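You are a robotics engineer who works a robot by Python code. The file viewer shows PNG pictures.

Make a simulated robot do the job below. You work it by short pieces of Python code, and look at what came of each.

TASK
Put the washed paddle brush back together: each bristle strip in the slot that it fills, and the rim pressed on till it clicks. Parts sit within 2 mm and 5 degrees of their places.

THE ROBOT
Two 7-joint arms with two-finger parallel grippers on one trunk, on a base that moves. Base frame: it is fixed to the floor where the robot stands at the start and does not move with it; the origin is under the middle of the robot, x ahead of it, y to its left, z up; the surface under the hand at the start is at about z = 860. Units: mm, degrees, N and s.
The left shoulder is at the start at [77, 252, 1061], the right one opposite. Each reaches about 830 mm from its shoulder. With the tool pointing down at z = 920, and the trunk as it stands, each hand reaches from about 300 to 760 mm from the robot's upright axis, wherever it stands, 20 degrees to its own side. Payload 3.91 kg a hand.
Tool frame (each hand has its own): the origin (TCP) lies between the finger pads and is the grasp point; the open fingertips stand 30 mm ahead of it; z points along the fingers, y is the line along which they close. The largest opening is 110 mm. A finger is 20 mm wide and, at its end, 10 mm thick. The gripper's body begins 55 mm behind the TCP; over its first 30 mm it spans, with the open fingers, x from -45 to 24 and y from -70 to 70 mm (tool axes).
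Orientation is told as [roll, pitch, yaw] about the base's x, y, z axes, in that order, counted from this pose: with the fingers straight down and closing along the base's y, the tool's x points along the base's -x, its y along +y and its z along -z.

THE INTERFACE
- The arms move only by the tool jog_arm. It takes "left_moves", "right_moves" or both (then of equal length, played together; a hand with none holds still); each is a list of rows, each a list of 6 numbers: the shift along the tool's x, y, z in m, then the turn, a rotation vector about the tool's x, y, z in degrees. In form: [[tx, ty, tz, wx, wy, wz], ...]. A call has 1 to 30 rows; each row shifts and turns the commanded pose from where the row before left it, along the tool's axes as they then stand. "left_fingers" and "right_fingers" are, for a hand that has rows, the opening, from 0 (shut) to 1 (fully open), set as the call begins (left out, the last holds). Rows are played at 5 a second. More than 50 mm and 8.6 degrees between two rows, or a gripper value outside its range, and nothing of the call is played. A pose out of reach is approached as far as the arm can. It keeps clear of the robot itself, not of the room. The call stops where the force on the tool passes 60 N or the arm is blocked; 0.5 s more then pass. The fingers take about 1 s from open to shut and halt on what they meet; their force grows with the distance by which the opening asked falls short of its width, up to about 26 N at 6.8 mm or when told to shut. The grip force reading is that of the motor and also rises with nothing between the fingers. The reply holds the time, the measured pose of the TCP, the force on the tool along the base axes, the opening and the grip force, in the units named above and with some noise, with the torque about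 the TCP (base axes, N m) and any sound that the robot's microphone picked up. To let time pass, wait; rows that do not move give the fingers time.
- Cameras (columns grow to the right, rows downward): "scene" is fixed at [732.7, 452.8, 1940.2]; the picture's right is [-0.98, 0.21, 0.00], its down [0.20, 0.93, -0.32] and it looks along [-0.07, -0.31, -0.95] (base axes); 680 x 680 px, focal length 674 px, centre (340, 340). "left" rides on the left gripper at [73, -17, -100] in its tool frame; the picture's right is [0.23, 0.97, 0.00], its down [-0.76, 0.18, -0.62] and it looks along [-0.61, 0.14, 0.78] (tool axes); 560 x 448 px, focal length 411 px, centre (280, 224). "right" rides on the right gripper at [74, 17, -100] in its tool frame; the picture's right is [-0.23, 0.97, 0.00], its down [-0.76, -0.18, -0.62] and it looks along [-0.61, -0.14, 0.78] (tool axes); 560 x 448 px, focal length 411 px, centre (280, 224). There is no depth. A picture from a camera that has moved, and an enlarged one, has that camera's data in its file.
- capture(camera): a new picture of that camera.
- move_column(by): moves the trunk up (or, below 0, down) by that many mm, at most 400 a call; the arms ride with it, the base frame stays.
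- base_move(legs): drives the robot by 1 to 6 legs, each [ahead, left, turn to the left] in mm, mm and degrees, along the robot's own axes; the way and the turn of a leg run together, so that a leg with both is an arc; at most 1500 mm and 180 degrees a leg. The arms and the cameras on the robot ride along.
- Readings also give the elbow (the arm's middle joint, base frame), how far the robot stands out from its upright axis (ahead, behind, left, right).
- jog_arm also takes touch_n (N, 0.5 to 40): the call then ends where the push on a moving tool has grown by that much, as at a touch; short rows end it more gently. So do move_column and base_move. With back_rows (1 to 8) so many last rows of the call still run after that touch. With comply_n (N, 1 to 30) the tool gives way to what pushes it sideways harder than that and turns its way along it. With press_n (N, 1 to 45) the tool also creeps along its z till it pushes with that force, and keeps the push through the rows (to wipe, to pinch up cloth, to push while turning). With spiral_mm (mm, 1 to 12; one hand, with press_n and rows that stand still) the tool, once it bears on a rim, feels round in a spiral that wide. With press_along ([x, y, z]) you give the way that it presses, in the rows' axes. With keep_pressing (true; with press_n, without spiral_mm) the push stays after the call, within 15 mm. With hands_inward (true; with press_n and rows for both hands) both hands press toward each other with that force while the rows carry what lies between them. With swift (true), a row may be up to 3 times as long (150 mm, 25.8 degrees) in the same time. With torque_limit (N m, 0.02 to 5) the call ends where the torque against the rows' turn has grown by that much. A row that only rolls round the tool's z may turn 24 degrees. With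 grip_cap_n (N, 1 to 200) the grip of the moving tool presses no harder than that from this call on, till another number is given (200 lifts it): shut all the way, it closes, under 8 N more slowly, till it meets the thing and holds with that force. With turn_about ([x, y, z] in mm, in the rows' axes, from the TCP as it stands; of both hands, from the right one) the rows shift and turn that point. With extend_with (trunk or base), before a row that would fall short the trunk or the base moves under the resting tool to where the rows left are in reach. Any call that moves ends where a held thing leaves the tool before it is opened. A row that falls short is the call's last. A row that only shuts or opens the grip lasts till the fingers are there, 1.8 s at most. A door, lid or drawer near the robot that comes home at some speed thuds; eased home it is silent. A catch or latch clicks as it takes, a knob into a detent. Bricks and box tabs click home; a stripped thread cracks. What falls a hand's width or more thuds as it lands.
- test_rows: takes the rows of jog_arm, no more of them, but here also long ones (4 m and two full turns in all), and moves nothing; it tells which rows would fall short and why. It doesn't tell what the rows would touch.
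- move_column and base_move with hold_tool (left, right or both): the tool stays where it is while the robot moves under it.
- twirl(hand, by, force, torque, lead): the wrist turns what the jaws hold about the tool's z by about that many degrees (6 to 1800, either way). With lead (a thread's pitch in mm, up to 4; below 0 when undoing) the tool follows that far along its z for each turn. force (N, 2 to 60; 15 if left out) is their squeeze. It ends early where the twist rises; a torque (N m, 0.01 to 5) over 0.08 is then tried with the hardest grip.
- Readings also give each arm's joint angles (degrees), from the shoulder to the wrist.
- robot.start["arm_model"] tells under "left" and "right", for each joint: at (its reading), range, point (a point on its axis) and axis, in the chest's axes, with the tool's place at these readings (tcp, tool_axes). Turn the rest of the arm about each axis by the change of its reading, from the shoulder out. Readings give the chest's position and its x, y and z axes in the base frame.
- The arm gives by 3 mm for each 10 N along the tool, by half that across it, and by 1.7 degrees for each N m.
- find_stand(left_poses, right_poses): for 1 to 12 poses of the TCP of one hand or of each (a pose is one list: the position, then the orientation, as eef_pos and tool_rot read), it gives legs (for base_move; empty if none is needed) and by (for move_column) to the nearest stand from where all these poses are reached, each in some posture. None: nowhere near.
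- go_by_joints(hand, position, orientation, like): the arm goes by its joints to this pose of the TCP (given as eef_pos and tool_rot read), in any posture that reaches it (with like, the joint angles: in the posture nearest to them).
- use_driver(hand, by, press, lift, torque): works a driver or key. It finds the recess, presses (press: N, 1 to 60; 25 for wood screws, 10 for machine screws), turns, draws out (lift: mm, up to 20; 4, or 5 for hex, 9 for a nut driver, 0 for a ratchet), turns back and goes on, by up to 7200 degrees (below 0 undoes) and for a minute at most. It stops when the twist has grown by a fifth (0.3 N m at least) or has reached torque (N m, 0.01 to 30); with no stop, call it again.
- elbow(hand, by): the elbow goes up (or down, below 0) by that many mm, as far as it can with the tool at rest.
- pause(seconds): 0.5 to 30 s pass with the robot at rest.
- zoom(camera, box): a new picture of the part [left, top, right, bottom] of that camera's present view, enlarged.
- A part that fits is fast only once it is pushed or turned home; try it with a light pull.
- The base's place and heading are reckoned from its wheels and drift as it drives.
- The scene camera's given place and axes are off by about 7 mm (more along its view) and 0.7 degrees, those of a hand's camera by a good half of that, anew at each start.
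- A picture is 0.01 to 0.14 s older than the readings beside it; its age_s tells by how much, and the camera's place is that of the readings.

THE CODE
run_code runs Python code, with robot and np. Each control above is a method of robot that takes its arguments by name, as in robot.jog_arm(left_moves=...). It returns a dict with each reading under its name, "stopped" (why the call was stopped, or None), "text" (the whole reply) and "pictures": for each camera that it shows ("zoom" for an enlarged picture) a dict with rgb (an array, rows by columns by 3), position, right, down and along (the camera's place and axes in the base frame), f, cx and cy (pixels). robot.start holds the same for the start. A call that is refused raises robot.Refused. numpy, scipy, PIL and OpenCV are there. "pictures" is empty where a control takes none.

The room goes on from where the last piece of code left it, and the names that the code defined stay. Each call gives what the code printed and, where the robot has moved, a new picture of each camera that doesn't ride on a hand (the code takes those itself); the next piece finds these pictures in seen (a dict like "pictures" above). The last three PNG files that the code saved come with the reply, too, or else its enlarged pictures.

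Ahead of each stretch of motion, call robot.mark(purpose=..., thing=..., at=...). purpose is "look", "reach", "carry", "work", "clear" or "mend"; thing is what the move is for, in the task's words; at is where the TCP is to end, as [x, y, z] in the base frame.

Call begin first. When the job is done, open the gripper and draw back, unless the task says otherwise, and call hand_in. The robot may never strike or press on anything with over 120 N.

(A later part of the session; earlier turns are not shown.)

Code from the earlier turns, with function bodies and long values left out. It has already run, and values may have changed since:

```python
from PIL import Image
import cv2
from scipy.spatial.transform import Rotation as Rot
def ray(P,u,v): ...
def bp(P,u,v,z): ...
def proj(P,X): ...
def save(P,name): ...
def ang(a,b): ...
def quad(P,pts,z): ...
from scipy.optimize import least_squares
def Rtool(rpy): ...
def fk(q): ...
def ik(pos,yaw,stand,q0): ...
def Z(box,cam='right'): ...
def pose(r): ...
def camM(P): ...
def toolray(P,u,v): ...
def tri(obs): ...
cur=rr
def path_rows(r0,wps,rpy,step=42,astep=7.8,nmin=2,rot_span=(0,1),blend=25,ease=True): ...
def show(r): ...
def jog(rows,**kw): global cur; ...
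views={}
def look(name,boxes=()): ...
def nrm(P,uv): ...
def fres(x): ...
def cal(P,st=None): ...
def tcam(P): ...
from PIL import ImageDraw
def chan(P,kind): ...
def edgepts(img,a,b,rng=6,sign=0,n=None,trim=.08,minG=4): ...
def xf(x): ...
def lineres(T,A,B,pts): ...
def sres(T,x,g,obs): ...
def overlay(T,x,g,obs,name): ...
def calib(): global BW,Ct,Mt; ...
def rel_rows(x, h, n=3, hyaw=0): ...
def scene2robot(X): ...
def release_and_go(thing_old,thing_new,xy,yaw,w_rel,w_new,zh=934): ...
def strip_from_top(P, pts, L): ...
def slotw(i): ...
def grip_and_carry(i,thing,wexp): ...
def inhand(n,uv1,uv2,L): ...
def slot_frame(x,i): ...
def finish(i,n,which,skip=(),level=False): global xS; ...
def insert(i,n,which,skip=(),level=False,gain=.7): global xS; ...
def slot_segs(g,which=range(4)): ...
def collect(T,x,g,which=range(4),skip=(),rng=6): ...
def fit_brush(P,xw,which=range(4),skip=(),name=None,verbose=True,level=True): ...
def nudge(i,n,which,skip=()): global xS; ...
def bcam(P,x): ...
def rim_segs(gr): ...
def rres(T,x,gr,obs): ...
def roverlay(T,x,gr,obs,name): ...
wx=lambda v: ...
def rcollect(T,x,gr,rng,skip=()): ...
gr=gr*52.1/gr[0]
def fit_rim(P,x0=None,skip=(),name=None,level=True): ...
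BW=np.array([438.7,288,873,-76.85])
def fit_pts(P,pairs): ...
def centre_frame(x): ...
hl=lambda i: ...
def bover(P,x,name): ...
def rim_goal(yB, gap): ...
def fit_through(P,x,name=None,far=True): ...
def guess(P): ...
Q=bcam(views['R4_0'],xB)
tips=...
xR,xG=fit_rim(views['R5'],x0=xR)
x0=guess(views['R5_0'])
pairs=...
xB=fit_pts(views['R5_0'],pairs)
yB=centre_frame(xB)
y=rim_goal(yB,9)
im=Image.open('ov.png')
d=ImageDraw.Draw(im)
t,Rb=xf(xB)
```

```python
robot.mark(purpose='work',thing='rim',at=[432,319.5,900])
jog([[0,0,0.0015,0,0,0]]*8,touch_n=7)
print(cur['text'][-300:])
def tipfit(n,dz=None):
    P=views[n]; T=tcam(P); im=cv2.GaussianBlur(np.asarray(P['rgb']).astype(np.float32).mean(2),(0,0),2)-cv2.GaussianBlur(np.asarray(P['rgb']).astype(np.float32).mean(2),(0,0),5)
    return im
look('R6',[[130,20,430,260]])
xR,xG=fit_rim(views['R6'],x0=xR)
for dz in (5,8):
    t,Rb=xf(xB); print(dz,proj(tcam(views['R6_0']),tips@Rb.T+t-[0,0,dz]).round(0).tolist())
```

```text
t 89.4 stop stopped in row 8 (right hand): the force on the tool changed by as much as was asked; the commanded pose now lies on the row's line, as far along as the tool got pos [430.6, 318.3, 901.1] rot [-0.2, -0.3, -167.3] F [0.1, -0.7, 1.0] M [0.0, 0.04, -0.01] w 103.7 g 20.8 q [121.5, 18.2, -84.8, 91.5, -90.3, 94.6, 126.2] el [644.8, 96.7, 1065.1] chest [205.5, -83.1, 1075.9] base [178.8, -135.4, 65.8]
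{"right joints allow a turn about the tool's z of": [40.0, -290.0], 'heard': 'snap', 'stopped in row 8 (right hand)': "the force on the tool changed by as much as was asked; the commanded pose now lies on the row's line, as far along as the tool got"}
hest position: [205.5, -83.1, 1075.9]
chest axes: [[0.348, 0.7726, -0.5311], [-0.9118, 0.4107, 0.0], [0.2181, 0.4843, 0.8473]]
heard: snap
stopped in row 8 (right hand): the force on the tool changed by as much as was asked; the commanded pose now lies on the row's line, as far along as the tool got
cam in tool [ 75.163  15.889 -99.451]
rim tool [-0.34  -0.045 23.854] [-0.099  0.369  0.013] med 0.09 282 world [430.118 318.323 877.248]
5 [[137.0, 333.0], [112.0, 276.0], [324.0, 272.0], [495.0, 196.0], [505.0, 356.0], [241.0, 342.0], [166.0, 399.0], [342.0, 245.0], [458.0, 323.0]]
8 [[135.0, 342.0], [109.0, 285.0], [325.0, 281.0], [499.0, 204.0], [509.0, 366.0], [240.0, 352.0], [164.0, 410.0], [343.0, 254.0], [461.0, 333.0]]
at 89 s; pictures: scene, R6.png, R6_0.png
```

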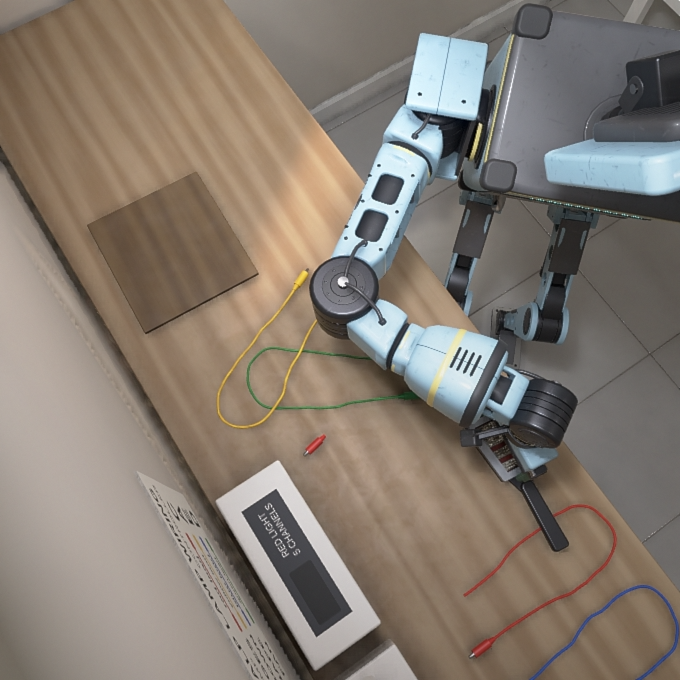

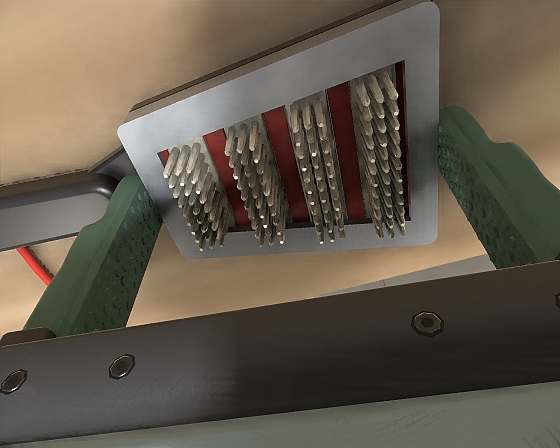

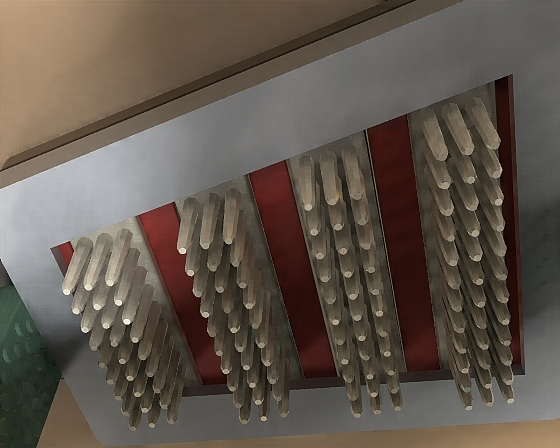

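```python
pairs=[(tips[1],(109,283)),(tips[0],(135,340)),(tips[2],(325,279)),(tips[3],(498,203)),(tips[6],(164,407)),(tips[5],(239,349))]
xB6=fit_pts(views['R6_0'],pairs); rim_goal(centre_frame(xB6),3)
robot.mark(purpose='work',thing='rim',at=[431,319,905])
jog([[0,0,-0.002,0,0,0]]*2+[[0]*6]*3)
look('R7',[[130,20,430,260]])
a=np.asarray(views['R6_0']['rgb']).astype(np.float32).mean(2)[200:380,200:500]; b=np.asarray(views['R7_0']['rgb']).astype(np.float32).mean(2)[200:380,200:500]
print(cv2.phaseCorrelate(a,b))
```

```text
[ 0.2 -0.3 -0.3 -0.  -0.5  0.2  0.  -0.2 -0.1 -0.1  0.8  0.3 -0.   0.1]
brush centre in tool [-0.319 -0.093 27.686 -0.166  0.359  0.047]
goal [ 0.007 -0.085  0.832 -0.067 -0.01   0.034]
t 90.4 stop None pos [430.3, 317.8, 903.8] rot [-0.1, -0.3, -167.2] F [0.1, 0.5, -1.1] M [-0.02, -0.06, -0.01] w 103.7 g 20.5 q [121.8, 18.2, -84.7, 91.5, -90.0, 95.0, 126.2] el [642.9, 93.4, 1065.1] chest [205.6, -83.0, 1075.9] base [178.8, -135.4, 65.8]
{'left_mean force': [0.17, 0.42, -0.21], 'right_mean force': [0.17, 0.22, -1.23], "right joints allow a turn about the tool's z of": [40.0, -290.0]}
cam in tool [ 75.479  17.401 -98.827]
((0.0011767850046453532, 0.030963526295735733), 0.9849382078735917)
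at 90 s; pictures: scene, R7.png, R7_0.png
```

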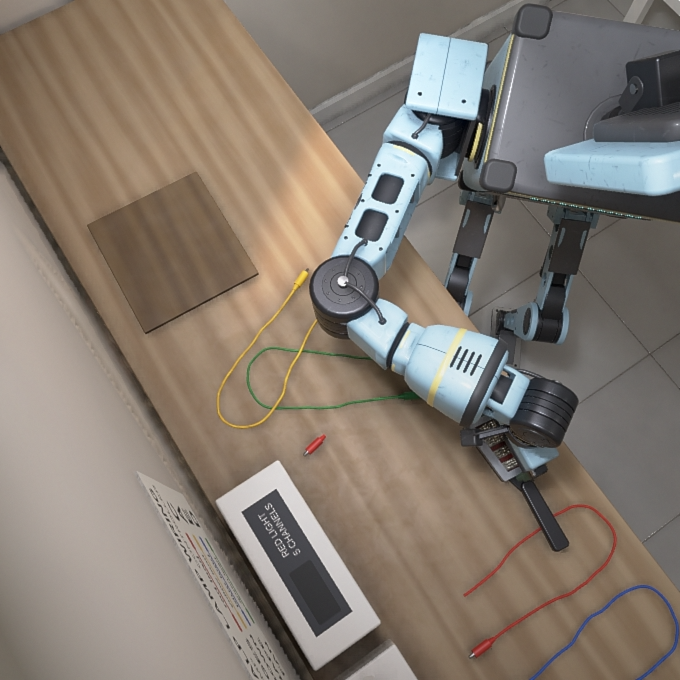

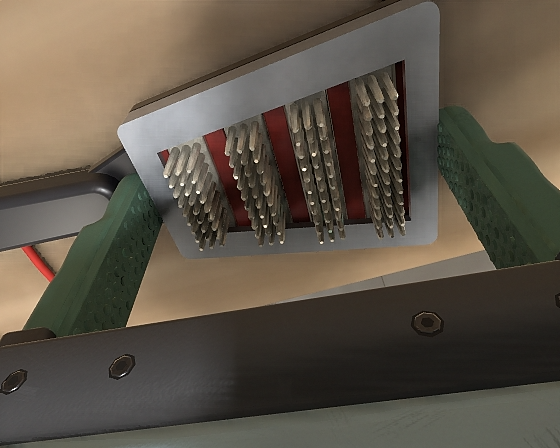

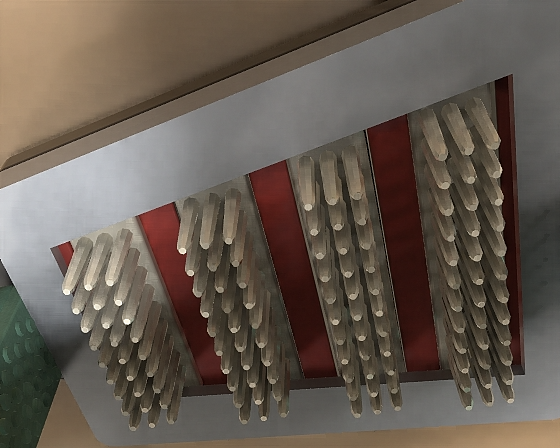

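```python
robot.mark(purpose='work',thing='rim',at=[431,319,900])
jog([[0,0,0.002,0,0,0]]*5,touch_n=14)
look('R8',[[130,20,430,260]])
b=np.asarray(views['R8_0']['rgb']).astype(np.float32).mean(2)[200:380,200:500]; print(cv2.phaseCorrelate(a,b)); fit_rim(views['R8'],x0=xR)
assert cur['right_eef_pos'][2]<903
p,R=pose(cur); end=[float(p[0])+5,float(p[1])-60,1010]
robot.mark(purpose='clear',thing='rim',at=end)
jog([[0]*6],right_fingers=1)
jog(path_rows(cur,[[p[0],p[1],975],end],cur['right_tool_rot'],blend=30))
look('End')
save(Z([452,397,544,489],'scene'),'sc.png')
```

```text
t 91.7 stop None pos [432.4, 318.7, 902.0] rot [-0.3, -0.3, -167.3] F [0.6, -1.1, 12.2] M [-0.16, 0.02, 0.0] w 103.7 g 20.5 q [121.4, 18.3, -84.8, 91.4, -90.4, 94.6, 126.0] el [642.4, 97.7, 1064.2] chest [204.6, -84.2, 1075.8] base [178.8, -135.4, 65.8]
{"right joints allow a turn about the tool's z of": [40.0, -290.0]}
cam in tool [ 73.693  15.901 -98.372]
((0.006023428754019733, 0.044015843144819655), 0.9793179483060483)
rim tool [-0.334 -0.046 23.844] [-0.137  0.382 -0.002] med 0.09 277 world [431.915 318.766 878.159]
t 92.6 stop None pos [432.5, 319.1, 902.0] rot [-0.2, -0.3, -167.3] F [0.2, -0.5, 0.3] M [0.0, -0.01, 0.0] w 110.0 g 0.2 q [121.4, 18.3, -84.7, 91.4, -90.3, 94.7, 126.0] el [642.4, 97.7, 1064.2] chest [204.7, -83.2, 1074.7] base [178.8, -135.4, 65.8]
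{'left_mean force': [0.3, -0.35, 0.1], 'right_mean force': [0.17, 0.05, -0.07], "right joints allow a turn about the tool's z of": [40.0, -290.0]}
t 94.3 stop None pos [435.7, 259.1, 1005.1] rot [-0.2, -0.3, -167.2] F [0.2, 0.0, -1.0] M [0.03, 0.03, 0.02] w 110.0 g 0.1 q [133.4, 24.5, -81.1, 102.4, -76.9, 100.4, 132.9] el [669.7, 64.7, 1133.3] chest [204.6, -83.3, 1073.3] base [178.8, -135.4, 65.8]
{"right joints allow a turn about the tool's z of": [40.0, -300.0]}
cam in tool [ 73.229  16.308 -98.542]
at 94 s; pictures: scene, R8_0.png, End.png, sc.png
```

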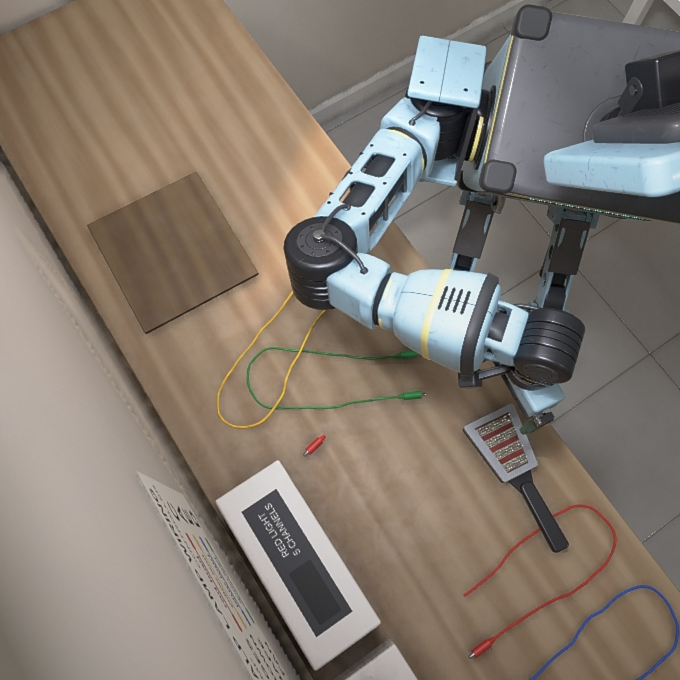

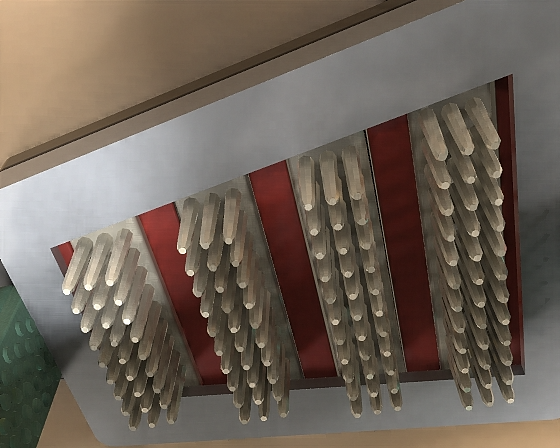

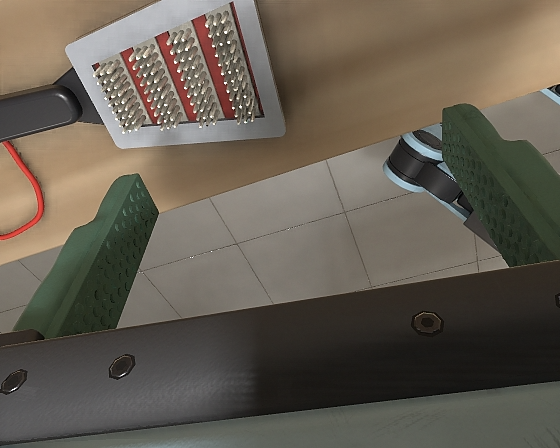

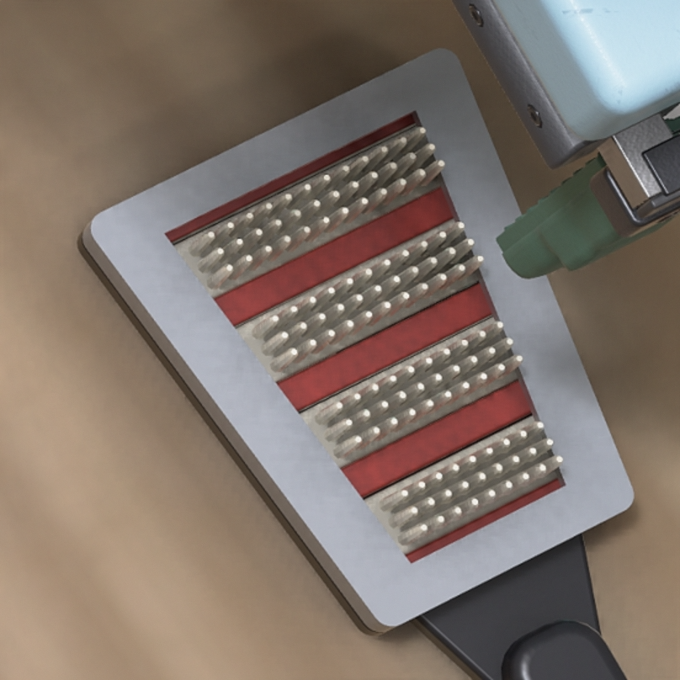

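Request:
hand_in()

```text
Handed in.
```

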